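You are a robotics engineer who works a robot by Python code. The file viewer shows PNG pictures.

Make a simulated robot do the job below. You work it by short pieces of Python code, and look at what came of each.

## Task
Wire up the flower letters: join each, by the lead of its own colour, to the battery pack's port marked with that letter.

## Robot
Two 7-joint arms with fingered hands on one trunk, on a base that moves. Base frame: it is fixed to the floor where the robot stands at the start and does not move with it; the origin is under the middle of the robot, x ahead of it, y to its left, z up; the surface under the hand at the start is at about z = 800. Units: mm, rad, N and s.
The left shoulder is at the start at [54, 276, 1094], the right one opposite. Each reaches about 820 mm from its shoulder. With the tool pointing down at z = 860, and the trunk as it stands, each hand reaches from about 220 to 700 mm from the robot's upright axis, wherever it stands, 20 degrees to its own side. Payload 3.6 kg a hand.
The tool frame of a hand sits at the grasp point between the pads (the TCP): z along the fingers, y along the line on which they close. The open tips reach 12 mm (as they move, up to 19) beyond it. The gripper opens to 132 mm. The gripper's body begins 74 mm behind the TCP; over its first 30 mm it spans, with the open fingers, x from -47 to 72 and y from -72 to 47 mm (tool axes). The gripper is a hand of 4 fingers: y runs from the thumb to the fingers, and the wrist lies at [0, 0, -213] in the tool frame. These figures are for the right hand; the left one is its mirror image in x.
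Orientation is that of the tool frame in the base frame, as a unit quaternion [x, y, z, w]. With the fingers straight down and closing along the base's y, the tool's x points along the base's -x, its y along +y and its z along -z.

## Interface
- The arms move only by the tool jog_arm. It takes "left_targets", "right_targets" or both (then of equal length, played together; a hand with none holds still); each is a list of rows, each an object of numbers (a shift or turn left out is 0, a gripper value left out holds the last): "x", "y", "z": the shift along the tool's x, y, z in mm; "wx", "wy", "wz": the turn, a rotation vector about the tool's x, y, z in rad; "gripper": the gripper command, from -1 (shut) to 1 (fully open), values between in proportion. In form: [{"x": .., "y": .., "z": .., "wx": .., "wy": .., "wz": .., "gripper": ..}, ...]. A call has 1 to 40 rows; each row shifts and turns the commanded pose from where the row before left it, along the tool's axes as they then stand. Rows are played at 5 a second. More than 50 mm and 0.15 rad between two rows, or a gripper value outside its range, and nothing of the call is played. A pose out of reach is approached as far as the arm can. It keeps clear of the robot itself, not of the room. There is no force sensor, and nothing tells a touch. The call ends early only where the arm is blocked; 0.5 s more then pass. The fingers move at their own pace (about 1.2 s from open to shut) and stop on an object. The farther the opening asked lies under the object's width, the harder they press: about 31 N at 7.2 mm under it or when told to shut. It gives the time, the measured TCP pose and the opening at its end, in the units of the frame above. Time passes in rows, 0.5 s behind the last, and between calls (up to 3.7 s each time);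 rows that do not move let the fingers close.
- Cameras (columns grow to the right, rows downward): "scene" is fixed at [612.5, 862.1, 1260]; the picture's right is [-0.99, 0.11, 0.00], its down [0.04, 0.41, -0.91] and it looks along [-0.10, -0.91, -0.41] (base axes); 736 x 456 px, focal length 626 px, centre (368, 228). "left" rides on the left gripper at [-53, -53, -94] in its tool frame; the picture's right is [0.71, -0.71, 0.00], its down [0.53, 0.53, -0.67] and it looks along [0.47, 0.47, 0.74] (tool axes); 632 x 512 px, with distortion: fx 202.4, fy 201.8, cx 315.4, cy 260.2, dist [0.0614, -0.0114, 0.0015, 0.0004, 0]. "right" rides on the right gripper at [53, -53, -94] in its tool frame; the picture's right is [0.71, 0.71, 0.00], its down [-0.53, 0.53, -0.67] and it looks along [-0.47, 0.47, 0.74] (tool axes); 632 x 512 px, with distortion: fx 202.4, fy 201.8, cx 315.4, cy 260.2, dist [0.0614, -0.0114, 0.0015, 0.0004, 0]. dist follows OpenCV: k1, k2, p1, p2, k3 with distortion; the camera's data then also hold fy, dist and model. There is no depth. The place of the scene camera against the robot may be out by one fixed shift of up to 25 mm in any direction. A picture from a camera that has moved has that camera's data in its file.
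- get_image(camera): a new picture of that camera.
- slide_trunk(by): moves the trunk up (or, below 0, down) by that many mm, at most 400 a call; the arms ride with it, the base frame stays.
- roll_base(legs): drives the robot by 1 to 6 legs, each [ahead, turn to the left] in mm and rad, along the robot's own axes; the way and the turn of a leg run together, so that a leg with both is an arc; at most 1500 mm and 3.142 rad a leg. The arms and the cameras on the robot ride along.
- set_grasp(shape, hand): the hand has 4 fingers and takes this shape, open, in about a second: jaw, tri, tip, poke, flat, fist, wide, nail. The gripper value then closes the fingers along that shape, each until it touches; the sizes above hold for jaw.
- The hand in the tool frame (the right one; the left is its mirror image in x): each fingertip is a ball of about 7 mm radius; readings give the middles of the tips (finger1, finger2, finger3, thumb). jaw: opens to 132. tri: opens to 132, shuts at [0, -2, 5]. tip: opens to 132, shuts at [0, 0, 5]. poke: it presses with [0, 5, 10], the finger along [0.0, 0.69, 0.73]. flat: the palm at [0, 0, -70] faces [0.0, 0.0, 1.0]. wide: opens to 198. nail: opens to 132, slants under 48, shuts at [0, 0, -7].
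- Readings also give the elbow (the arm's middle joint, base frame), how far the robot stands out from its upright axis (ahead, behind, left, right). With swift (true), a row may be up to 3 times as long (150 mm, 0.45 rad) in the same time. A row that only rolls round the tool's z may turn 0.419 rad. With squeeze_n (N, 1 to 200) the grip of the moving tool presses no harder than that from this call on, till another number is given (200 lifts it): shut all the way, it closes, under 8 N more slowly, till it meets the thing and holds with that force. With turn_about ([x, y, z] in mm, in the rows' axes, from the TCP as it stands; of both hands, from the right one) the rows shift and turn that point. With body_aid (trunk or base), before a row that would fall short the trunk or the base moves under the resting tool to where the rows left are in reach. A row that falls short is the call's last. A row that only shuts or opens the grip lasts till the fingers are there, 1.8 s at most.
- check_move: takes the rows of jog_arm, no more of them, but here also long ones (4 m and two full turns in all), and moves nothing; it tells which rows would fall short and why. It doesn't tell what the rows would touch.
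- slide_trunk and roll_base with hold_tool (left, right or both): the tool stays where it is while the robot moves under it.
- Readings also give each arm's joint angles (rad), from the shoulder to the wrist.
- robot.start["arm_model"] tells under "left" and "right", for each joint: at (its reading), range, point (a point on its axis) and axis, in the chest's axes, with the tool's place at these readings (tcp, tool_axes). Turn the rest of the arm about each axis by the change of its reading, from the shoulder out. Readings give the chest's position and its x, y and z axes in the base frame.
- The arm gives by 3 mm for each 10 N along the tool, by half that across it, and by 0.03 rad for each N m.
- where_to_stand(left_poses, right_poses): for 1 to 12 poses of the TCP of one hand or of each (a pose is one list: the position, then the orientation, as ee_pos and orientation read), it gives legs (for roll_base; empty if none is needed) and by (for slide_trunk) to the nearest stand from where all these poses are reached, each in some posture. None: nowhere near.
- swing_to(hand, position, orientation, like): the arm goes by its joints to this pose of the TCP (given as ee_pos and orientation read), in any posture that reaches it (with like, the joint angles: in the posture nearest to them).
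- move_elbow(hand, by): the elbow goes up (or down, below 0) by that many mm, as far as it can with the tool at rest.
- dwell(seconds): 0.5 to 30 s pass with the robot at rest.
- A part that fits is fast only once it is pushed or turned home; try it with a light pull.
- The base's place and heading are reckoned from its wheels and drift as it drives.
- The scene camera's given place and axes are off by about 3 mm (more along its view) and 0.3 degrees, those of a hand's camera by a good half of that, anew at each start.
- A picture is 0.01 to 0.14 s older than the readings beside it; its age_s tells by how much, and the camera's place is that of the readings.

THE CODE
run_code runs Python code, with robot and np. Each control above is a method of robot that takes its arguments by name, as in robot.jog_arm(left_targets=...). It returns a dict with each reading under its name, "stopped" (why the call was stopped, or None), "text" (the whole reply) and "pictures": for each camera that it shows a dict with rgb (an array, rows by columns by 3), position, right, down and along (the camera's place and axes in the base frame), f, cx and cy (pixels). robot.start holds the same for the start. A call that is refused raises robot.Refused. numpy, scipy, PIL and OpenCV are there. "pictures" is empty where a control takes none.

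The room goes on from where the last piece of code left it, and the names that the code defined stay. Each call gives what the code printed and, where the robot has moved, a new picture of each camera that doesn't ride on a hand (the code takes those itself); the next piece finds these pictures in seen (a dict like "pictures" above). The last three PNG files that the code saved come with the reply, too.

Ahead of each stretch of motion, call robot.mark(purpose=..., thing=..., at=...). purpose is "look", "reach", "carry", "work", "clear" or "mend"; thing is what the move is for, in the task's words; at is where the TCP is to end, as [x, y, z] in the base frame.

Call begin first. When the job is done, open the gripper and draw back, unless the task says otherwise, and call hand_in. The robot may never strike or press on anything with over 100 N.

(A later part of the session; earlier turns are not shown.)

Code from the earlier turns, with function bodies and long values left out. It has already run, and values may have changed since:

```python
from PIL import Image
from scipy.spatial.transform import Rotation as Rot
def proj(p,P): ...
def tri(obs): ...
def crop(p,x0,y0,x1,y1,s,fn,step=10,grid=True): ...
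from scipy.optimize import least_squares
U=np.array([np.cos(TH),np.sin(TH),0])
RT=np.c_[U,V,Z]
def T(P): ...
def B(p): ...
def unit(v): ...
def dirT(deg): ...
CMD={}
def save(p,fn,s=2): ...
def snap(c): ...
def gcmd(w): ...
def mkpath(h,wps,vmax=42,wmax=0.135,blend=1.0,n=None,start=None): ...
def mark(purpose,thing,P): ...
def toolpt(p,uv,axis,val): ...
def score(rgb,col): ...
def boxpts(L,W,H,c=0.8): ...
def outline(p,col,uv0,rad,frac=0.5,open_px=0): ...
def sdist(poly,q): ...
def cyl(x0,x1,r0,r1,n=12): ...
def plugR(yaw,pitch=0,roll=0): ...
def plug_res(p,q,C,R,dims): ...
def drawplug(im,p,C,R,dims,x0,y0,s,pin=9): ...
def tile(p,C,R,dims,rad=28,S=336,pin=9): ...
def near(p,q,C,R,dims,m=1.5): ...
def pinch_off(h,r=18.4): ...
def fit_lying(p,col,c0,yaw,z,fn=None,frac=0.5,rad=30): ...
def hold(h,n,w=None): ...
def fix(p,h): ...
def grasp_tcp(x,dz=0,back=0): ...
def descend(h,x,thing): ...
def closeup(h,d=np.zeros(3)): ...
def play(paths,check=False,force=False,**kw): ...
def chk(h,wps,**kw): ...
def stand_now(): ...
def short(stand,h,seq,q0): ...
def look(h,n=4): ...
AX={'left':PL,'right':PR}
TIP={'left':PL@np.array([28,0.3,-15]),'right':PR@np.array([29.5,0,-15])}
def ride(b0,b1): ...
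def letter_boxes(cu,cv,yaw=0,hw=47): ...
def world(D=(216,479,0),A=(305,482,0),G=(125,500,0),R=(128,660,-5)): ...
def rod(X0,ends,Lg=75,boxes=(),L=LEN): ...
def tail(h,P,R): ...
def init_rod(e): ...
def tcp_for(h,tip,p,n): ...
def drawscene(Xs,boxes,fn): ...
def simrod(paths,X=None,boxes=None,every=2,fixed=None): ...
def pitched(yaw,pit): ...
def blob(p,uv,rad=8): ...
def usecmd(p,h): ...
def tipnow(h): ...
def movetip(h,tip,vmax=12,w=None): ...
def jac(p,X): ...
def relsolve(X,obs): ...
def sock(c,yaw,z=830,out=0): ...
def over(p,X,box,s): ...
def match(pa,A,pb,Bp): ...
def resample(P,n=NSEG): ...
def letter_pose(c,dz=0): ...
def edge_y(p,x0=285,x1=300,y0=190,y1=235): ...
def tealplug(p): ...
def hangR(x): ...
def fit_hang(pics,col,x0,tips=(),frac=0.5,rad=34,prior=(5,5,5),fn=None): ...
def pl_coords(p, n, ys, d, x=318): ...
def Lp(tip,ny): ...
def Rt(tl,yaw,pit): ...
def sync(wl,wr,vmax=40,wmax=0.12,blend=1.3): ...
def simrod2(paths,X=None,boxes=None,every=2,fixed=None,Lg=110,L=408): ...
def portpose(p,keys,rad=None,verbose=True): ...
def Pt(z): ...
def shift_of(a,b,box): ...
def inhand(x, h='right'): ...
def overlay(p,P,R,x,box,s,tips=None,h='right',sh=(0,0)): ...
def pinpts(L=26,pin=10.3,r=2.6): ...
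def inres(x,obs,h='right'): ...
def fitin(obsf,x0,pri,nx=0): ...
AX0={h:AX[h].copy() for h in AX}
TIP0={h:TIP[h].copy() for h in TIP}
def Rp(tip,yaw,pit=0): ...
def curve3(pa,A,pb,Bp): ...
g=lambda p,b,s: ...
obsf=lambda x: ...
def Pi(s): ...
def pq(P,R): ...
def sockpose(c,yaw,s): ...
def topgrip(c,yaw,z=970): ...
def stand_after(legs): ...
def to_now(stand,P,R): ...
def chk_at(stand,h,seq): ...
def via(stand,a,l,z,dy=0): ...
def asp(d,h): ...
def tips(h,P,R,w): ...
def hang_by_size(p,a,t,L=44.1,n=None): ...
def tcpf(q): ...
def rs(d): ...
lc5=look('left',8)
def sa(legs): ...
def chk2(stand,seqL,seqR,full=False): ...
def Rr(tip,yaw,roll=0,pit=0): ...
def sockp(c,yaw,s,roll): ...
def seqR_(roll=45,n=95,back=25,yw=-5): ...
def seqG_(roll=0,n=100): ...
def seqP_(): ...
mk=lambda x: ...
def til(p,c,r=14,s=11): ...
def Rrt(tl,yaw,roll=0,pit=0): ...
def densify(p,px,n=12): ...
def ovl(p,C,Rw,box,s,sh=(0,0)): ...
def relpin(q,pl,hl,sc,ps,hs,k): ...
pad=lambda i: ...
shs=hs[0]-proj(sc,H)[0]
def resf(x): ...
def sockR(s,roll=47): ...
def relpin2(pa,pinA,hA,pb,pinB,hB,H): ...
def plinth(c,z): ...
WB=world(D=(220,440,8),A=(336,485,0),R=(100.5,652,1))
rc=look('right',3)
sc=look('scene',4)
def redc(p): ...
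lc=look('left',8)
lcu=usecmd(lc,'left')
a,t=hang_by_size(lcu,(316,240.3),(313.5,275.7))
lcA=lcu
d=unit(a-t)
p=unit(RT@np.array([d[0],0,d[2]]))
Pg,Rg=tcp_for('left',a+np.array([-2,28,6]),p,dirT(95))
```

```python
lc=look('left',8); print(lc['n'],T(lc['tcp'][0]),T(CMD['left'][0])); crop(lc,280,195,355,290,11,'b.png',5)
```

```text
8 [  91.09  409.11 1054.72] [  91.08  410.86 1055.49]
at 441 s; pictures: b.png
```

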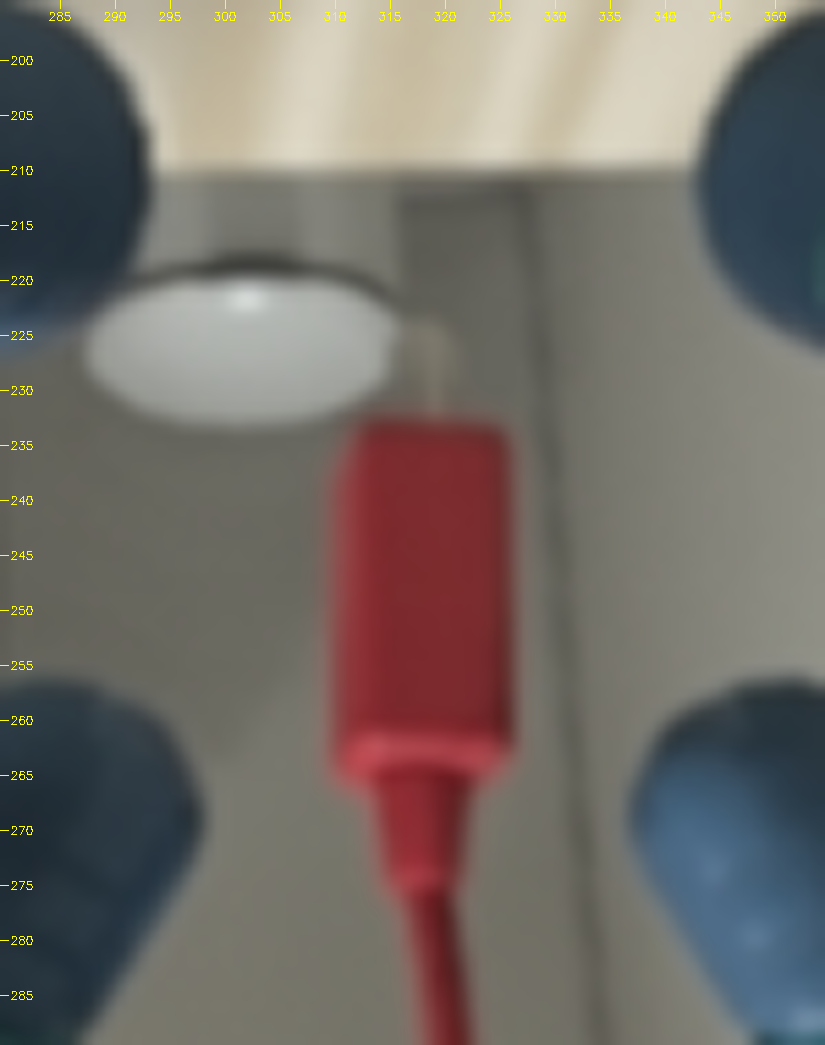

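```python
def relhang(p,ap,tl):
    pu=usecmd(p,'left'); P,R=CMD['left']; A=R@AX['left']
    rs=lambda d:(proj(pu,[P+R@TIP['left']+A@d-A[:,0]*s for s in (0,44.1)])-np.array([ap,tl])-np.array([[-0.2,1.1],[-0.2,1.6]])).ravel()
    d=least_squares(rs,np.zeros(3)).x; return d,A
d,A=relhang(lc,(318,223.3),(318,275)); print(d)
tipw=B(tipnow('left'))+A@d; print(T(tipw), T(tri([(lcA,(316,240.3)),(usecmd(lc,'left'),(318,223.3))])[0]))
Pg,Rg=tcp_for('left',T(tipw),A[:,0],dirT(88)); print(T(Pg))
mark('reach','free plug of the red lead',Pg)
r=play({'left':mkpath('left',[(Pg,Rg,36)],vmax=8,wmax=0.05)})
```

```text
[  4.69  -0.28 -25.11]
[  96.74  370.9  1021.49] [  95.06  382.51 1025.79]
[  95.66  385.88 1051.09]
left tcp [  95.12  387.77 1049.9 ] err [-0.55  1.89 -1.19] rot [ 5. -5. -1.] gap 35.5 q [ 1.81  0.5  -1.14  1.37 -1.24  1.22  1.97] el [ -30.  759. 1166.]
at 443 s; pictures: scene
```

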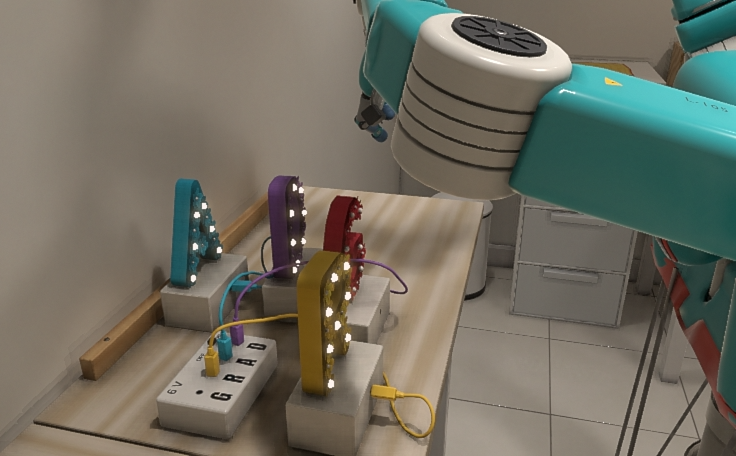

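```python
lc=look('left',8); print(lc['n'],T(lc['tcp'][0]),T(CMD['left'][0])); crop(lc,270,190,370,300,9,'b.png')
```

```text
8 [  94.93  387.28 1049.68] [  95.66  385.88 1051.09]
at 445 s; pictures: b.png
```

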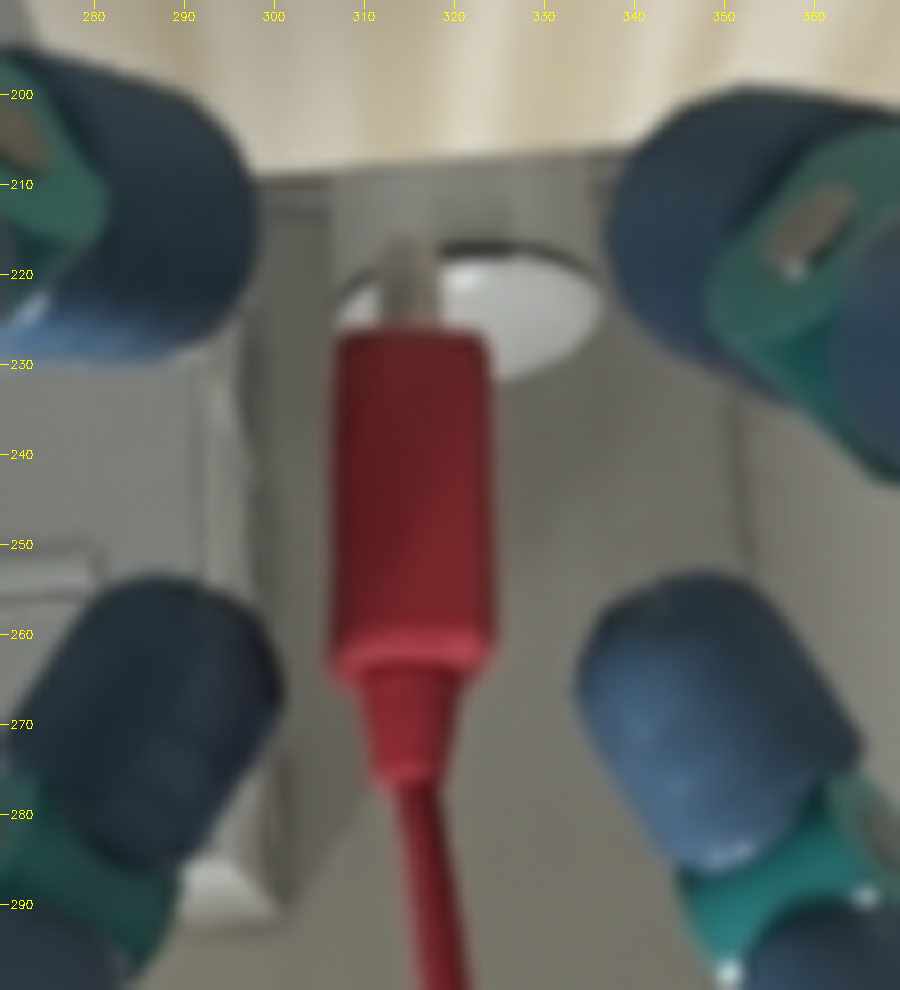

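```python
def fit5(p,ys,wd):
    pu=usecmd(p,'left'); P,R=pu['tcp']; A=R@AX0['left']; t0=P+R@TIP0['left']
    def rs(x):
        M=A@Rot.from_euler('y',x[2],degrees=True).as_matrix(); c=t0-A[:,0]*33+A[:,0]*x[0]+A[:,2]*x[1]; ap=c+M[:,0]*33
        pts=[ap,ap-M[:,0]*10.3+M[:,2]*5.5,ap-M[:,0]*36.0+M[:,2]*5.5,ap-M[:,0]*36.3-M[:,2]*5.5,ap-M[:,0]*44.1]
        w=proj(pu,[ap-M[:,0]*34+M[:,2]*5+M[:,1]*s*wd[1]/2 for s in (1,-1)])
        return np.r_[proj(pu,pts)[:,1]-ys,(abs(w[0,0]-w[1,0])+0.5-wd[0])*1.5]
    s=least_squares(rs,np.zeros(3)); print('along, toward cam, pitch',s.x.round(1),s.fun.round(1))
fit5(lc5,[212.5,223.3,259.5,262.7,274],(19.2,12.6))
fit5(lc,[215.5,226.3,259.7,265.7,275.7],(18.4,12))
```

```text
along, toward cam, pitch [ 3.6 -5.3 -4.6] [-0.  -0.   0.5  0.5 -0.9  0.3]
along, toward cam, pitch [ 2.1 -4.5  1.7] [ 0.6 -0.8  1.2  0.  -1.   0.3]
at 445 s; pictures: none, as the robot has not moved
```

```python
P,R=CMD['left']; Pg=P-U*1.3
mark('reach','free plug of the red lead',Pg)
r=play({'left':[(Pg,R,31),(Pg,R,26),(Pg,R,22),(Pg,R,15),(Pg,R,6)]})
print(r['left_fingertips'])
```

```text
left tcp [  94.    389.27 1050.  ] err [-0.37  3.39 -1.09] rot [ 3. -4. -1.] gap 23.0 q [ 1.81  0.51 -1.14  1.38 -1.24  1.22  1.97] el [ -34.  760. 1168.]
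[[12.7, 0.4, -14.6], [-0.4, 16.2, 2.0], [13.6, -0.7, 2.4], [-0.3, -1.6, -3.6]]
at 458 s; pictures: scene
```

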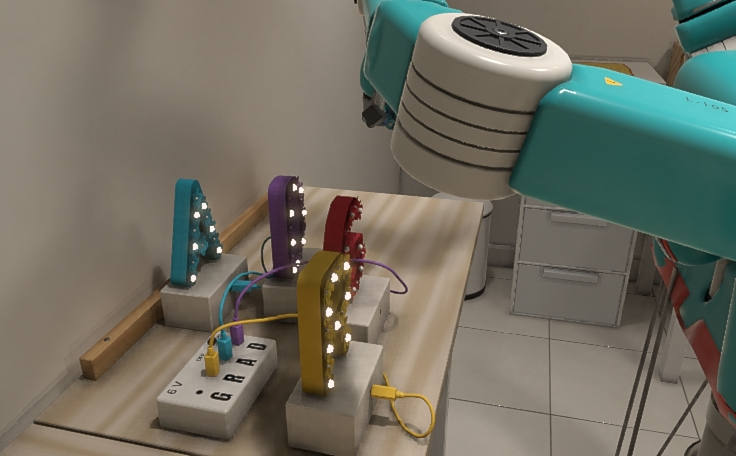

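```python
lc=look('left',8); crop(lc,270,190,370,300,9,'b.png')
e=[tail(h,*CMD[h]) for h in ('left','right')]; print(e)
wl=[Lp([100,420,1050],90),Lp([140,560,1050],92),Lp([215,640,1020],92),Lp([230,665,985],92),Lp([233,695,935],92),Lp([233,701,875],92)]
wr=[Rrt([85,300,1400],-22,0,-35),Rrt([50,320,1200],-30,0,-15),Rrt([55,400,1085],-38,0,0),Rrt([55,420,1045],-38,0,0),Rrt([55,445,1000],-35,0,0),Rrt([50,465,970],-30,0,0)]
pp=sync(wl,wr,vmax=32,wmax=0.11); play(pp,check=True)
Xs=simrod2(pp,boxes=WB,Lg=68); drawscene(Xs,WB,'a.png'); print(Xs[-1][::2].round())
```

```text
[(array([  92.68,  370.9 , 1064.41]), array([-0.06, -0.  ,  1.  ])), (array([ 111.43,  365.4 , 1464.59]), array([-0.66,  0.24, -0.71]))]
22 rows: every row is in reach
left fingertips at the last pose, as now bent (base frame): [[736.0, 345.0, 924.0], [713.0, 341.0, 910.0], [733.0, 336.0, 909.0], [729.0, 350.0, 909.0]]
right fingertips at the last pose, as now bent (base frame): [[470.0, 185.0, 987.0], [462.0, 164.0, 975.0], [477.0, 174.0, 977.0], [474.0, 169.0, 988.0]]
dist [399. 381. 356. 336. 317. 300. 286. 277. 272. 273. 276. 277. 278. 281.
 286. 294. 301. 305. 306. 304. 303. 303.]
[[233. 701. 918.]
 [226. 694. 945.]
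 [204. 673. 948.]
 [183. 653. 935.]
 [164. 636. 917.]
 [143. 618. 901.]
 [120. 600. 889.]
 [ 95. 582. 885.]
 [ 70. 563. 889.]
 [ 48. 544. 901.]
 [ 31. 525. 919.]
 [ 23. 505. 942.]
 [ 27. 484. 963.]
 [ 50. 465. 970.]]
at 460 s; pictures: scene, b.png, a.png
```

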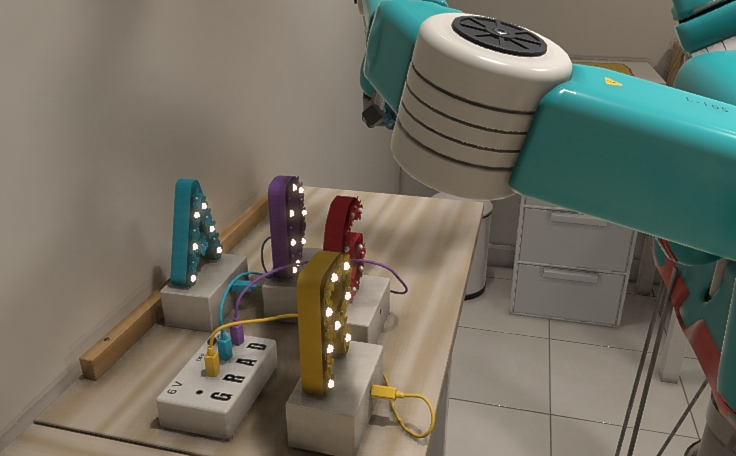

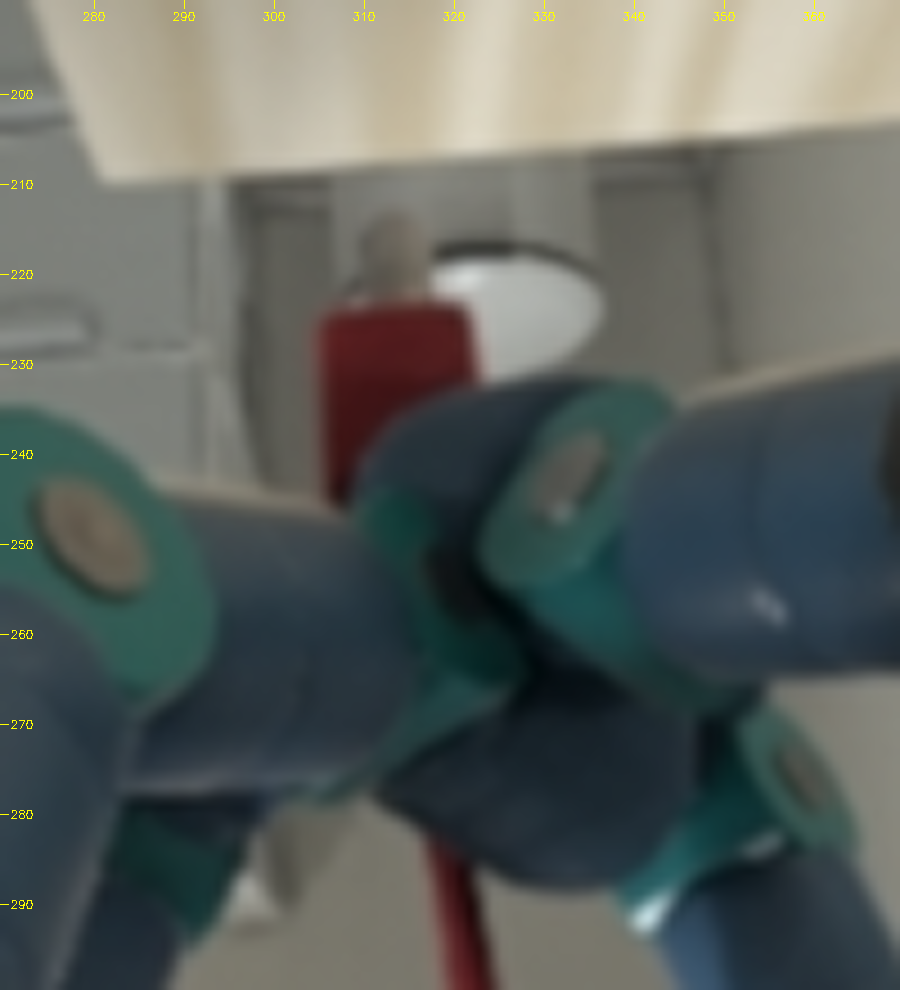

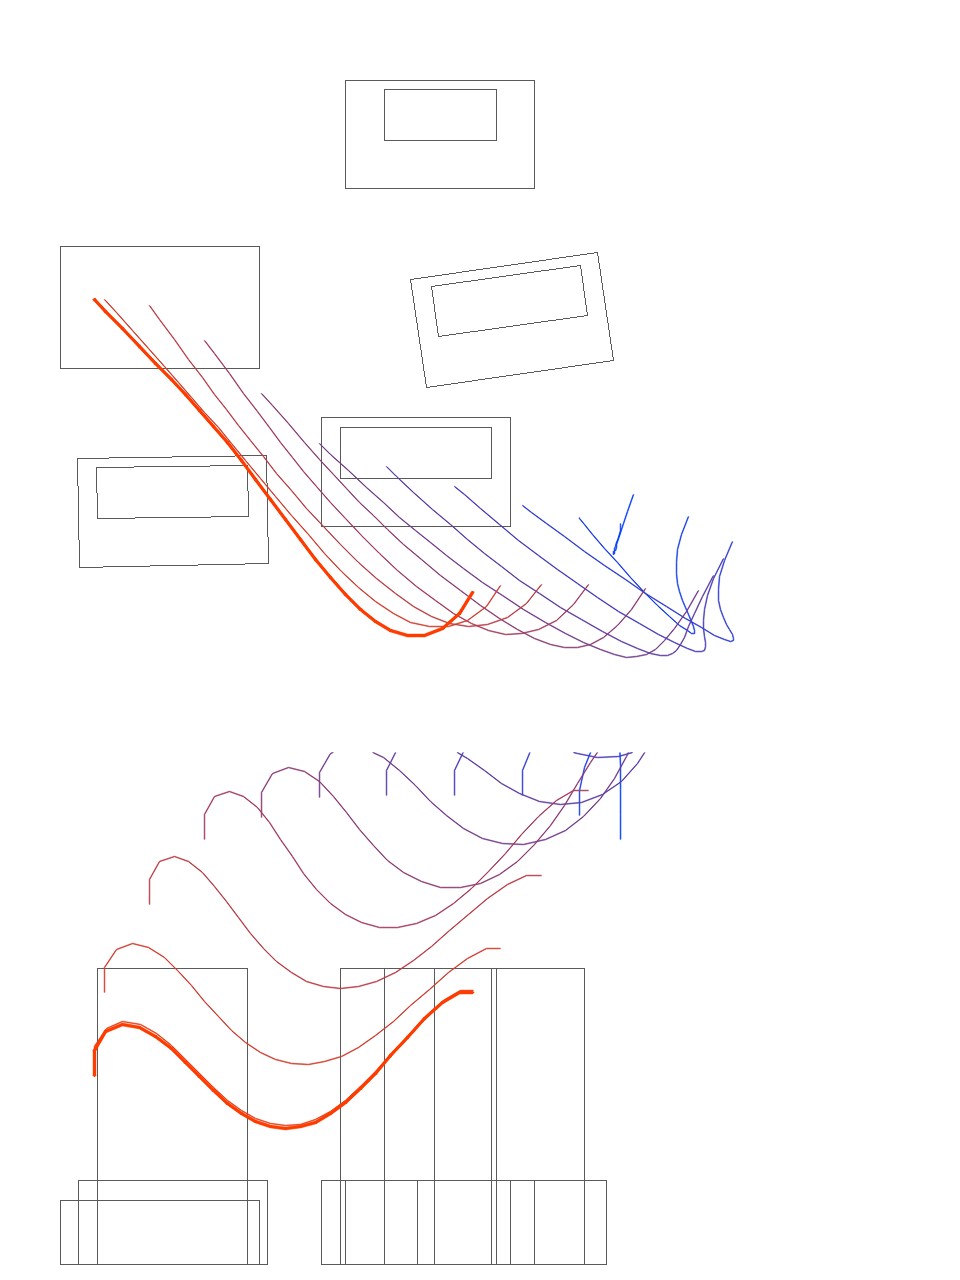

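```python
pp=sync(wl[:4],wr[:4],vmax=30,wmax=0.11)
mark('carry','red lead to port G',pp['left'][-1][0])
r=play(pp); print(r['left_fingertips'],r['right_fingertips'])
```

```text
left tcp [ 231.69  681.35 1016.2 ] err [1.92 1.35 1.6 ] rot [ 0. -1. -3.] gap 22.7 q [ 1.61  0.79 -1.07  0.83 -1.1   1.58  1.23] el [ -49.  860. 1132.]
right tcp [  68.08  410.82 1057.3 ] err [ 0.87  0.36 -1.7 ] rot [ 2.  3. -2.] gap 22.5 q [ 2.39  0.47 -1.75  1.79  1.66 -1.68 -1.6 ] el [ -92.  242. 1308.]
[[12.7, 0.4, -14.6], [-0.4, 16.2, 2.0], [11.4, -0.3, 2.3], [-0.3, -1.6, -3.6]] [[-11.6, 1.4, -15.6], [0.0, 15.5, 2.9], [-11.2, 0.3, 1.4], [-0.1, -3.8, -3.5]]
at 465 s; pictures: scene
```

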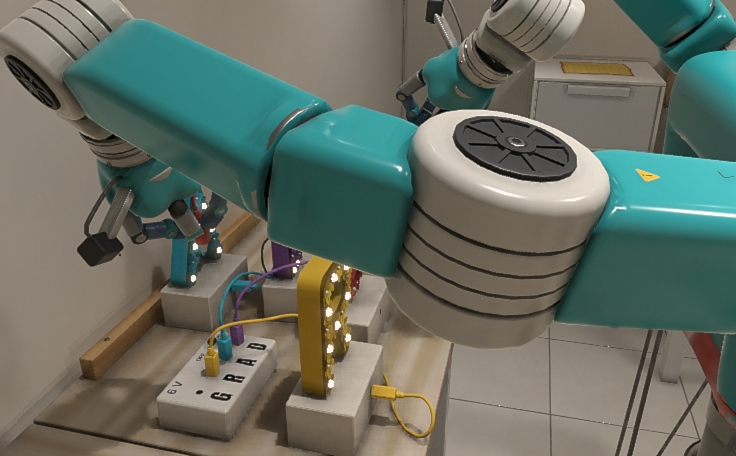

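```python
lc=look('left',4); rc=look('right',4); sc=look('scene'); save(lc,'l.png'); save(rc,'r.png'); save(sc,'s.png')
```

```text
at 467 s; pictures: l.png, r.png, s.png
```

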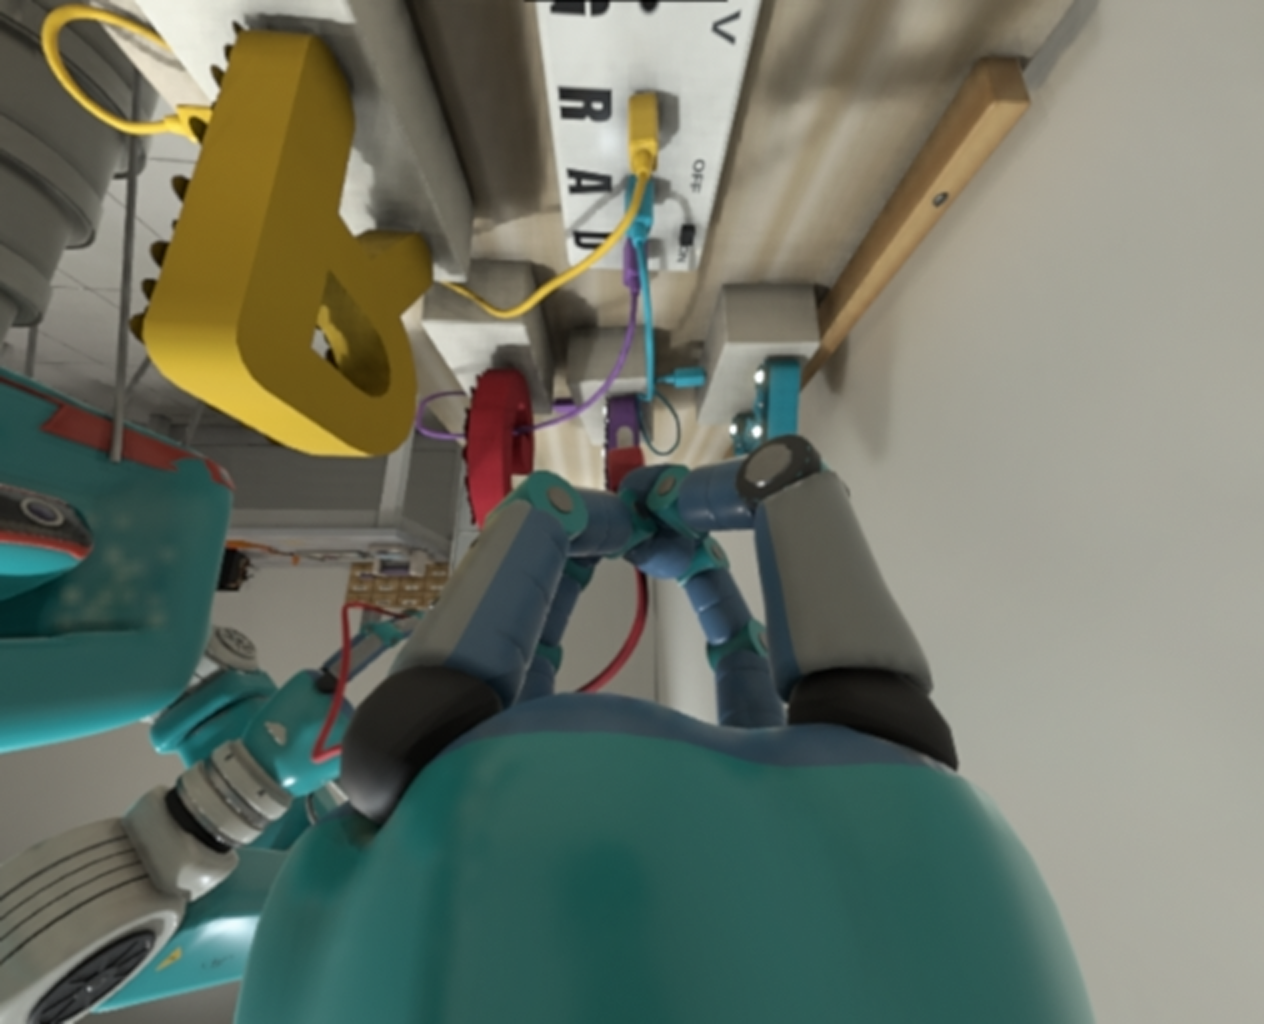

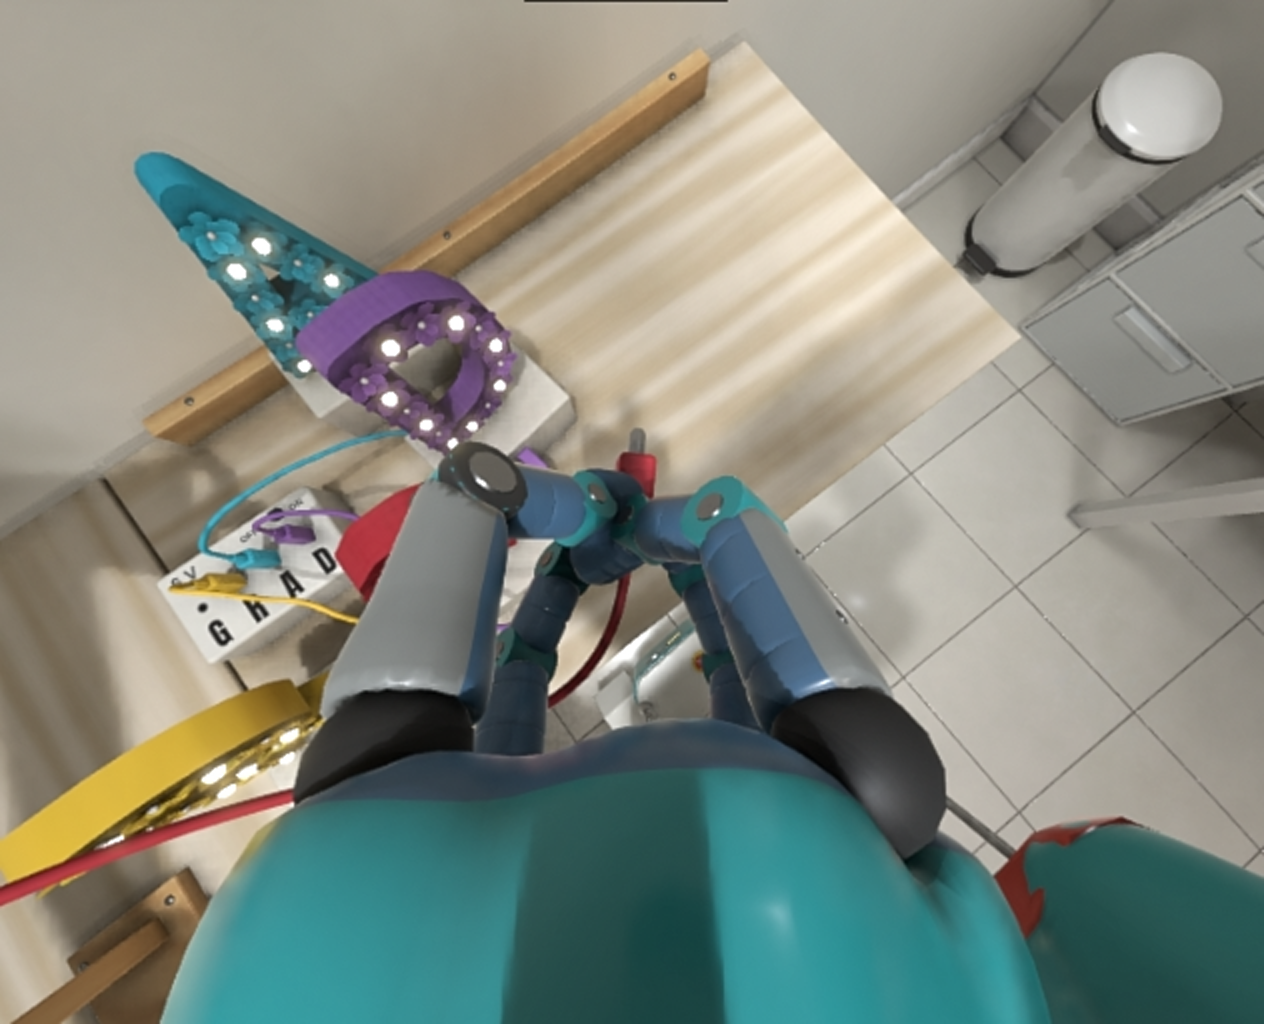

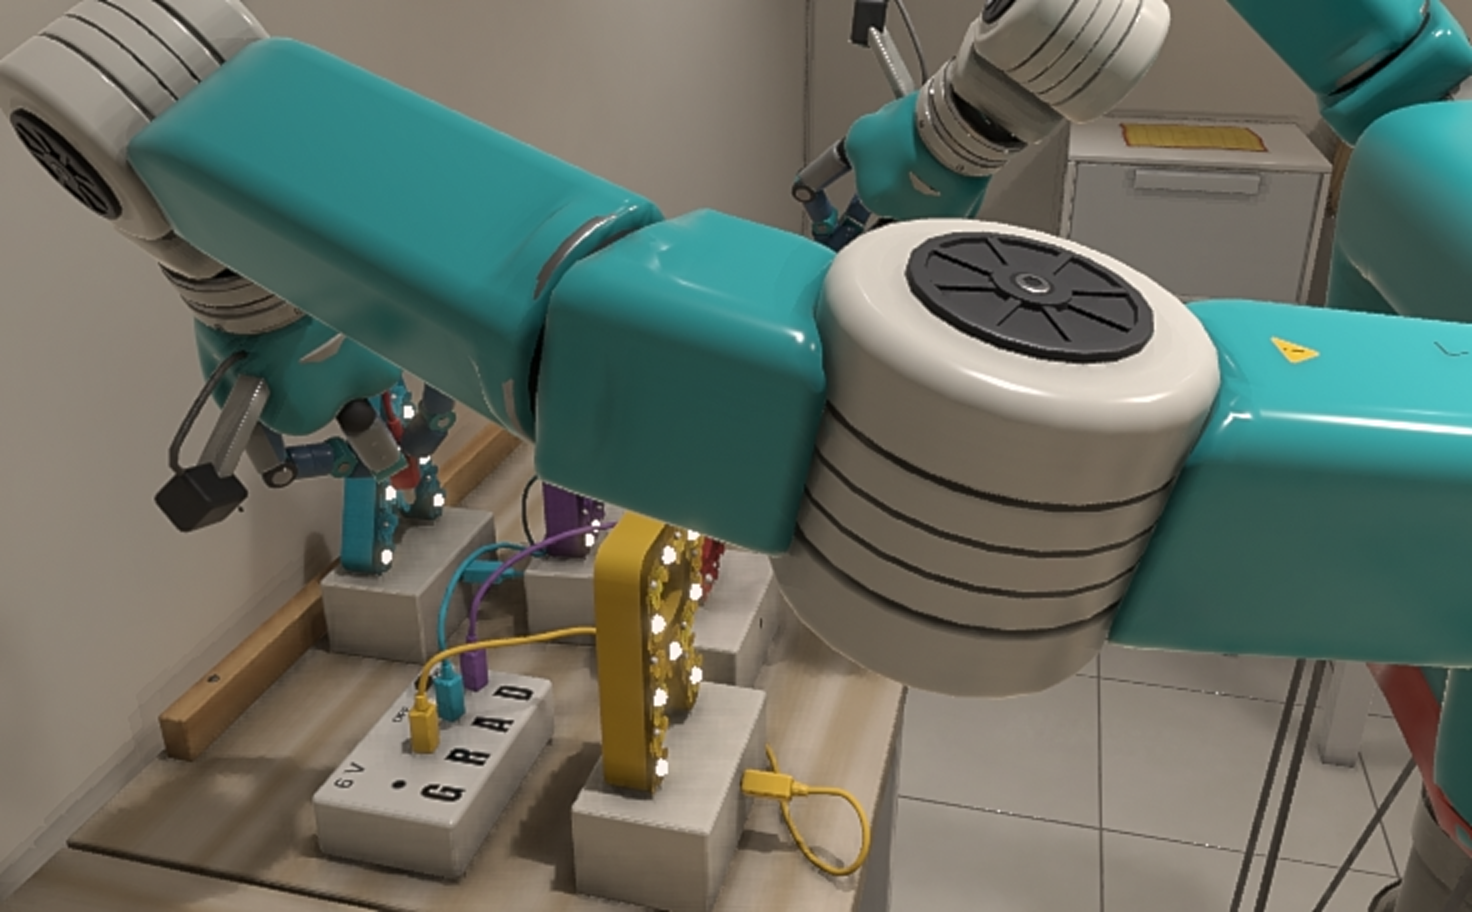

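```python
a=crop(lc,140,270,340,400,5,'x.png',10); b=crop(rc,0,270,330,470,3,'x.png',20)
Image.fromarray(np.vstack([a[:,:990],b])).save('b.png')
Lpx=np.array([(321,287),(321,305),(314,325),(302,339),(290,346),(260,358),(230,367),(200,373),(170,376.5),(158,379),(161,368),(168,348),(173,325),(173,303),(185,304),(200,309)])
Rpx=np.array([(2,447),(30,436),(60,424),(100,410),(145,398.5),(277,351),(295,335),(307,315),(313,290)])
Ld=densify(lc,Lpx,20)
for uv in Rpx:
    c=[]
    for q_ in Ld:
        X,e=tri([(rc,uv),(lc,q_)]); c.append((np.abs(e).sum(),T(X).round(),q_.round()))
    E=np.array([k[0] for k in c]); idx=[i for i in range(1,len(E)-1) if E[i]<E[i-1] and E[i]<=E[i+1] and E[i]<3]
    print(uv,[(c[i][1].tolist(),c[i][2].tolist()) for i in idx])
```

```text
[  2. 447.] [([76.0, 549.0, 1088.0], [168.0, 348.0])]
[ 30. 436.] [([75.0, 547.0, 1082.0], [169.0, 342.0])]
[ 60. 424.] [([72.0, 543.0, 1076.0], [171.0, 336.0])]
[100. 410.] [([68.0, 535.0, 1069.0], [172.0, 329.0])]
[145.  398.5] [([54.0, 459.0, 1134.0], [187.0, 374.0]), ([59.0, 521.0, 1066.0], [173.0, 325.0]), ([60.0, 522.0, 1064.0], [173.0, 324.0])]
[277. 351.] [([46.0, 434.0, 1140.0], [191.0, 374.0]), ([33.0, 468.0, 1037.0], [181.0, 304.0])]
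[295. 335.] [([47.0, 430.0, 1141.0], [192.0, 374.0]), ([34.0, 453.0, 1038.0], [187.0, 305.0])]
[307. 315.] [([40.0, 438.0, 1042.0], [196.0, 308.0])]
[313. 290.] [([51.0, 423.0, 1142.0], [197.0, 373.0])]
at 467 s; pictures: x.png, b.png
```

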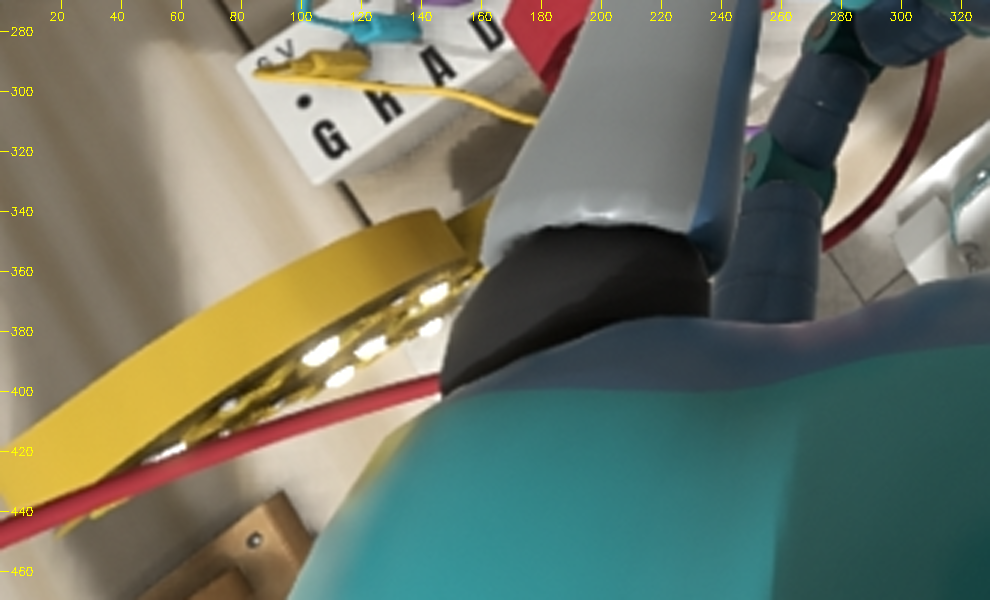

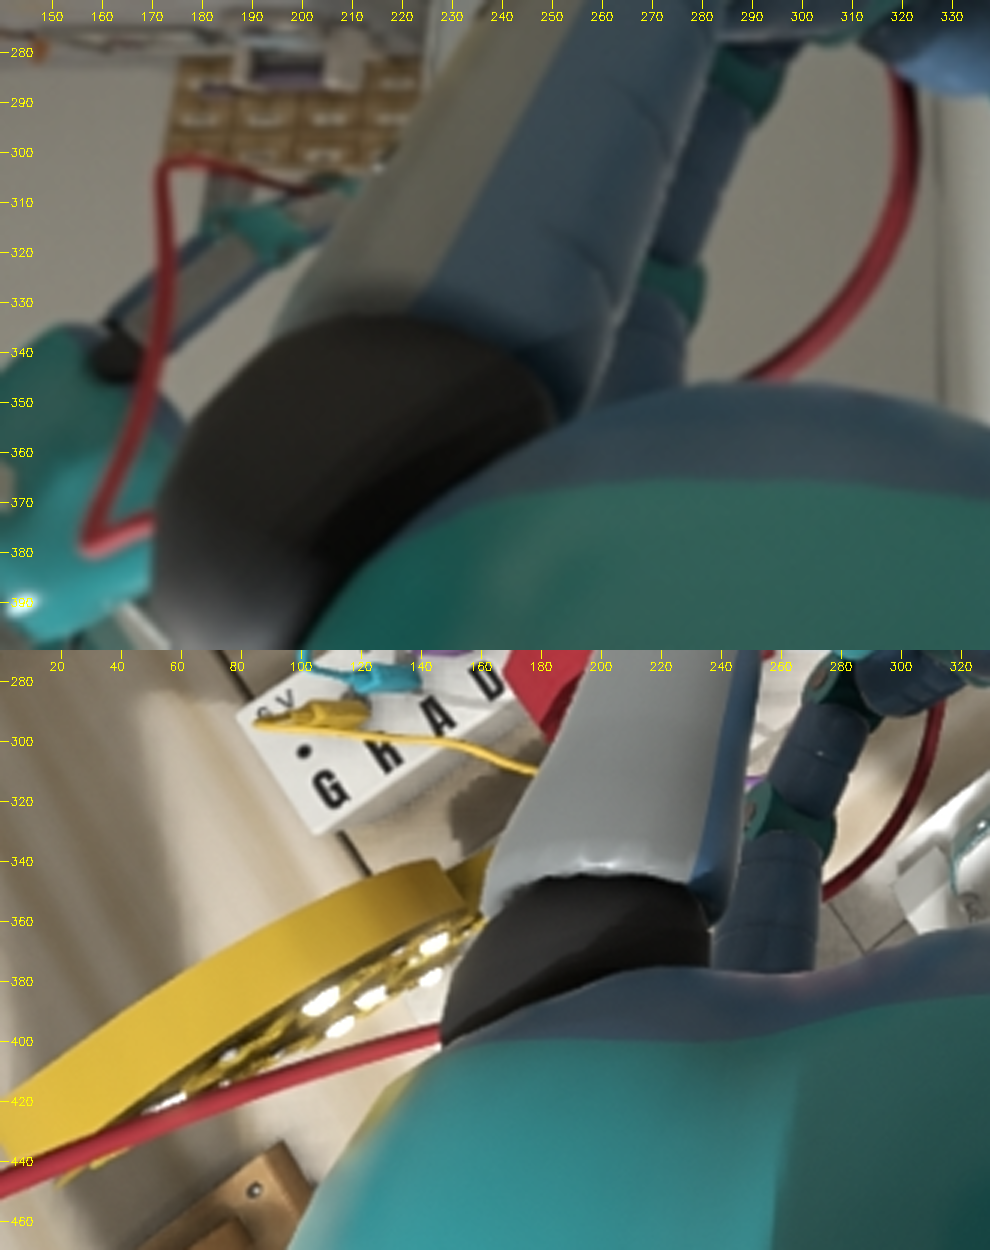

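```python
TIP['left']=AX['left']@np.array([30.5,0,-12.0])
wl=[Lp([233,680,940],92),Lp([233,697,895],92),Lp([233.3,698,872],92)]
wr=[Rrt([70,395,990],-33,0,0),Rrt([74,408,950],-30,0,0),Rrt([74,415,938],-30,0,0)]
pp=sync(wl,wr,vmax=22)
print([round(np.linalg.norm(tail('left',*a[:2])[0]-tail('right',*b[:2])[0])) for a,b in zip(pp['left'],pp['right'])])
mark('carry','red lead to port G',pp['left'][-1][0])
r=play(pp)
```

```text
[305, 309, 317, 325, 329, 329, 328, 326, 326]
left tcp [234.59 713.51 903.7 ] err [1.71 3.52 1.2 ] rot [ 2.  2. -1.] gap 22.6 q [ 1.41  0.8  -1.09  0.85 -1.13  1.44  1.08] el [ -53.  881. 1073.]
right tcp [ 87.26 405.96 951.2 ] err [-0.16 -1.29 -0.8 ] rot [ 0.  2. -3.] gap 22.4 q [ 2.22  0.4  -1.87  1.9   1.41 -1.51 -1.48] el [ -55.  251. 1260.]
at 470 s; pictures: scene
```

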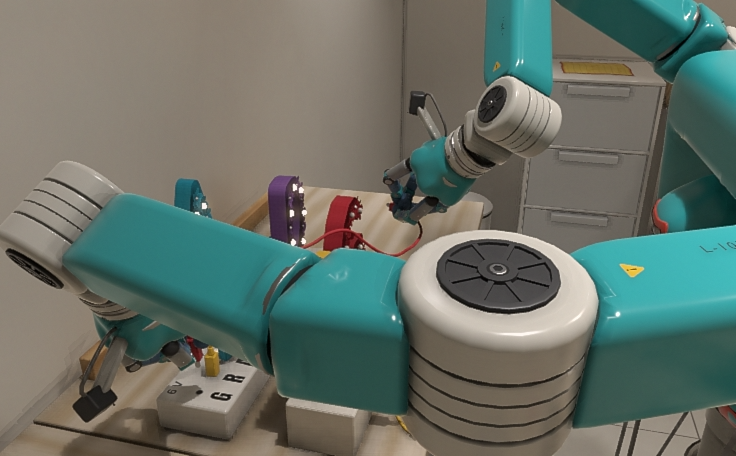

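```python
lc=look('left',8); rc=look('right',8); sc=look('scene',10); save(lc,'l.png'); save(rc,'r.png'); save(sc,'s.png')
```

```text
at 475 s; pictures: l.png, r.png, s.png
```

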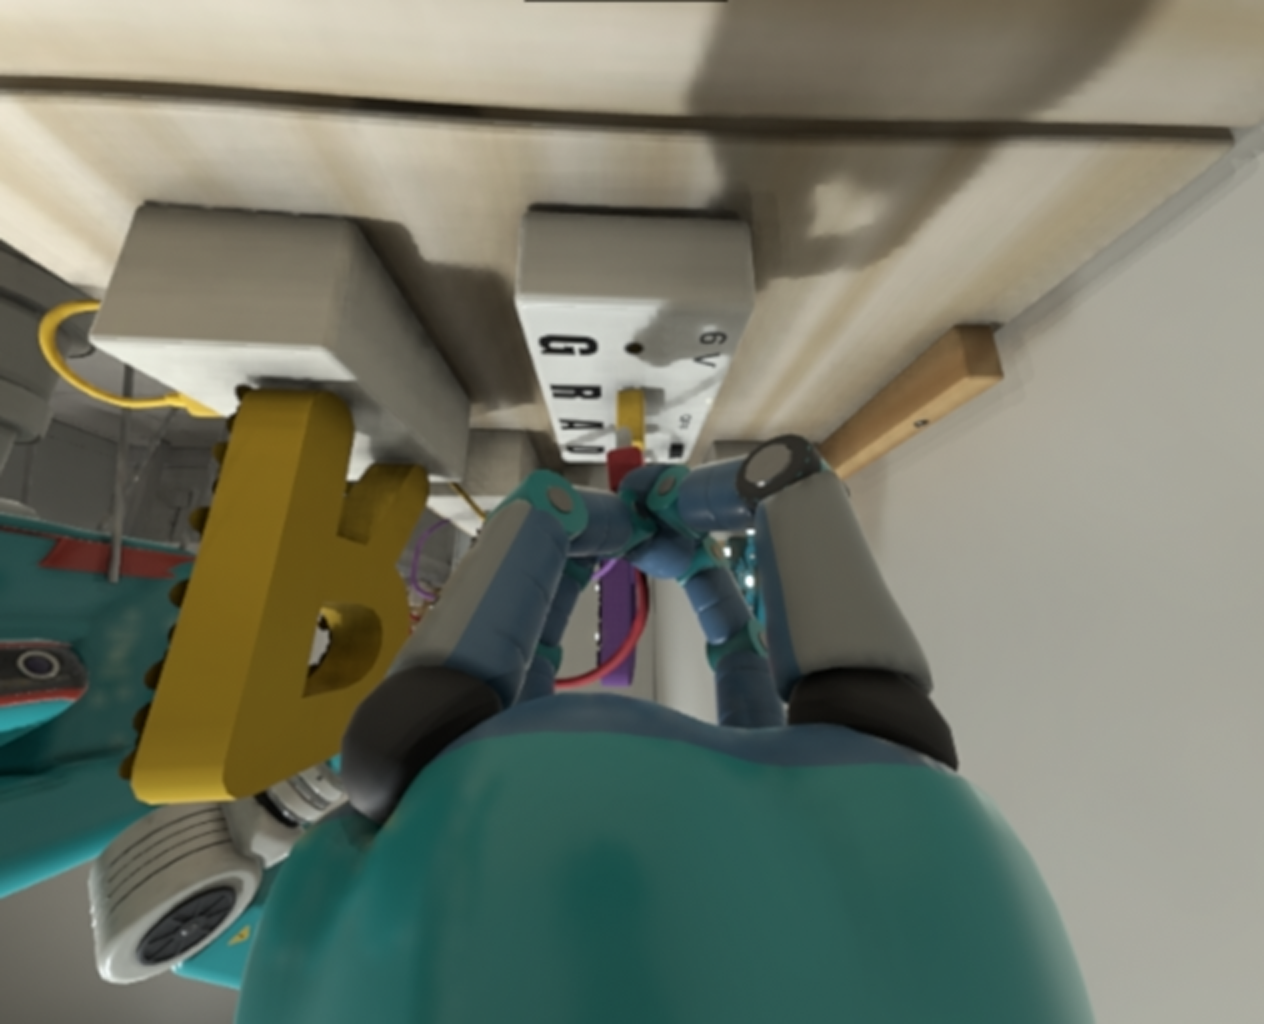

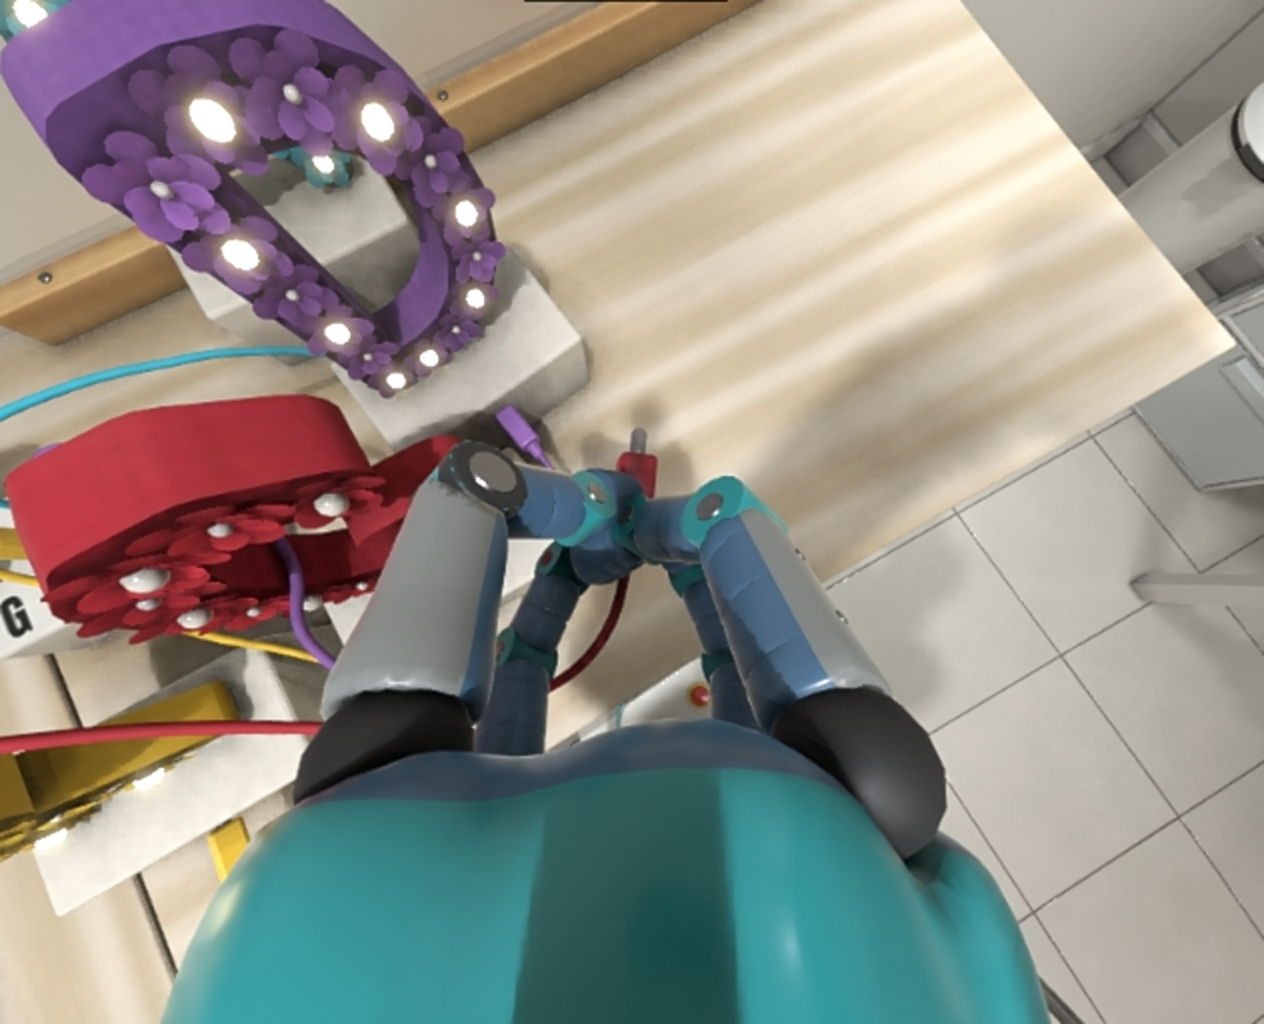

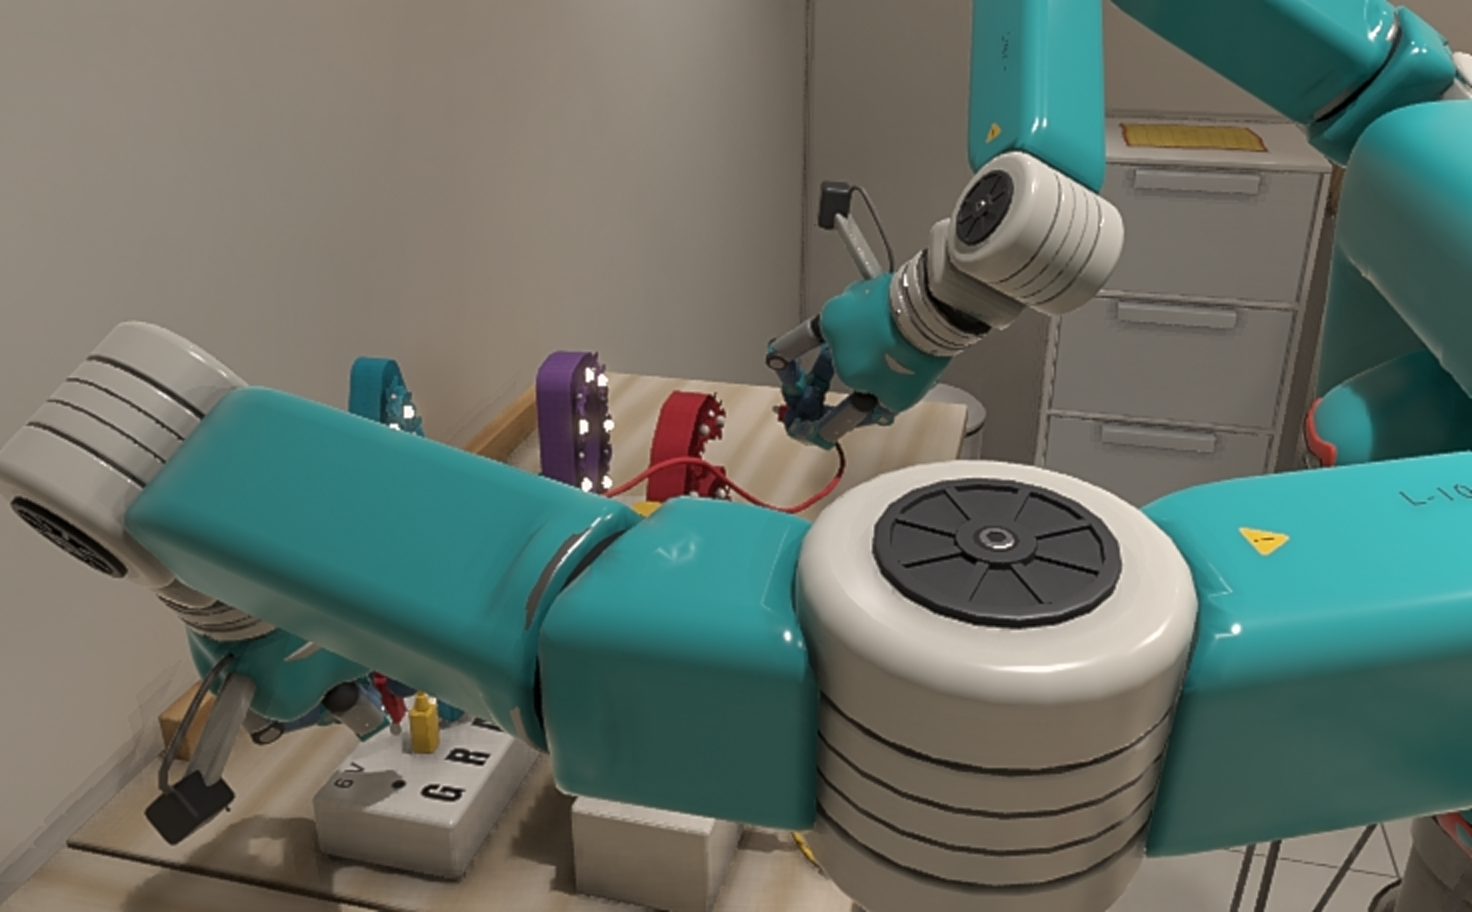

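```python
a=crop(lc,290,160,345,250,10,'x.png',5); b=crop(sc,170,335,225,400,13,'x.png',5)
Image.fromarray(np.hstack([a[:845],b])).save('b.png')
Spx=np.array([(303,247),(318,240),(331,232),(341,229.5),(352,231),(362,238),(372,247),(385,254),(398,255),(411,249),(420,237),(420,225)])
Sd=densify(sc,Spx,20)
for uv in [(2,372.5),(40,368.5),(80,366),(120,364),(158,364),(277,343),(295,328),(308,307)]:
    c=[]
    for q_ in Sd:
        X,e=tri([(rc,uv),(sc,q_-shs)]); c.append((np.abs(e).sum(),T(X).round(),q_.round()))
    E=np.array([k[0] for k in c]); idx=[i for i in range(1,len(E)-1) if E[i]<E[i-1] and E[i]<=E[i+1] and E[i]<3]
    print(uv,[(c[i][1].tolist(),c[i][2].tolist()) for i in idx])
print(blob(lc,(317,174),10),blob(sc,(199,392),7),T(lc['tcp'][0]),T(CMD['left'][0]))
```

```text
(2, 372.5) [([107.0, 556.0, 967.0], [356.0, 234.0])]
(40, 368.5) [([102.0, 550.0, 960.0], [362.0, 238.0])]
(80, 366) [([96.0, 544.0, 950.0], [369.0, 244.0])]
(120, 364) [([87.0, 536.0, 940.0], [378.0, 250.0])]
(158, 364) [([77.0, 525.0, 931.0], [389.0, 254.0])]
(277, 343) []
(295, 328) []
(308, 307) [([58.0, 429.0, 912.0], [420.0, 237.0]), ([58.0, 429.0, 913.0], [420.0, 236.0]), ([58.0, 429.0, 914.0], [420.0, 235.0]), ([58.0, 428.0, 918.0], [420.0, 232.0]), ([58.0, 428.0, 923.0], [420.0, 229.0]), ([59.0, 428.0, 924.0], [420.0, 228.0]), ([59.0, 428.0, 926.0], [420.0, 226.0])]
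(array([317.11, 173.72]), array([8.25, 5.38])) (array([198.69, 391.76]), array([6.25, 3.88])) [234.25 713.15 903.63] [232.88 709.99 902.5 ]
at 475 s; pictures: x.png, b.png
```

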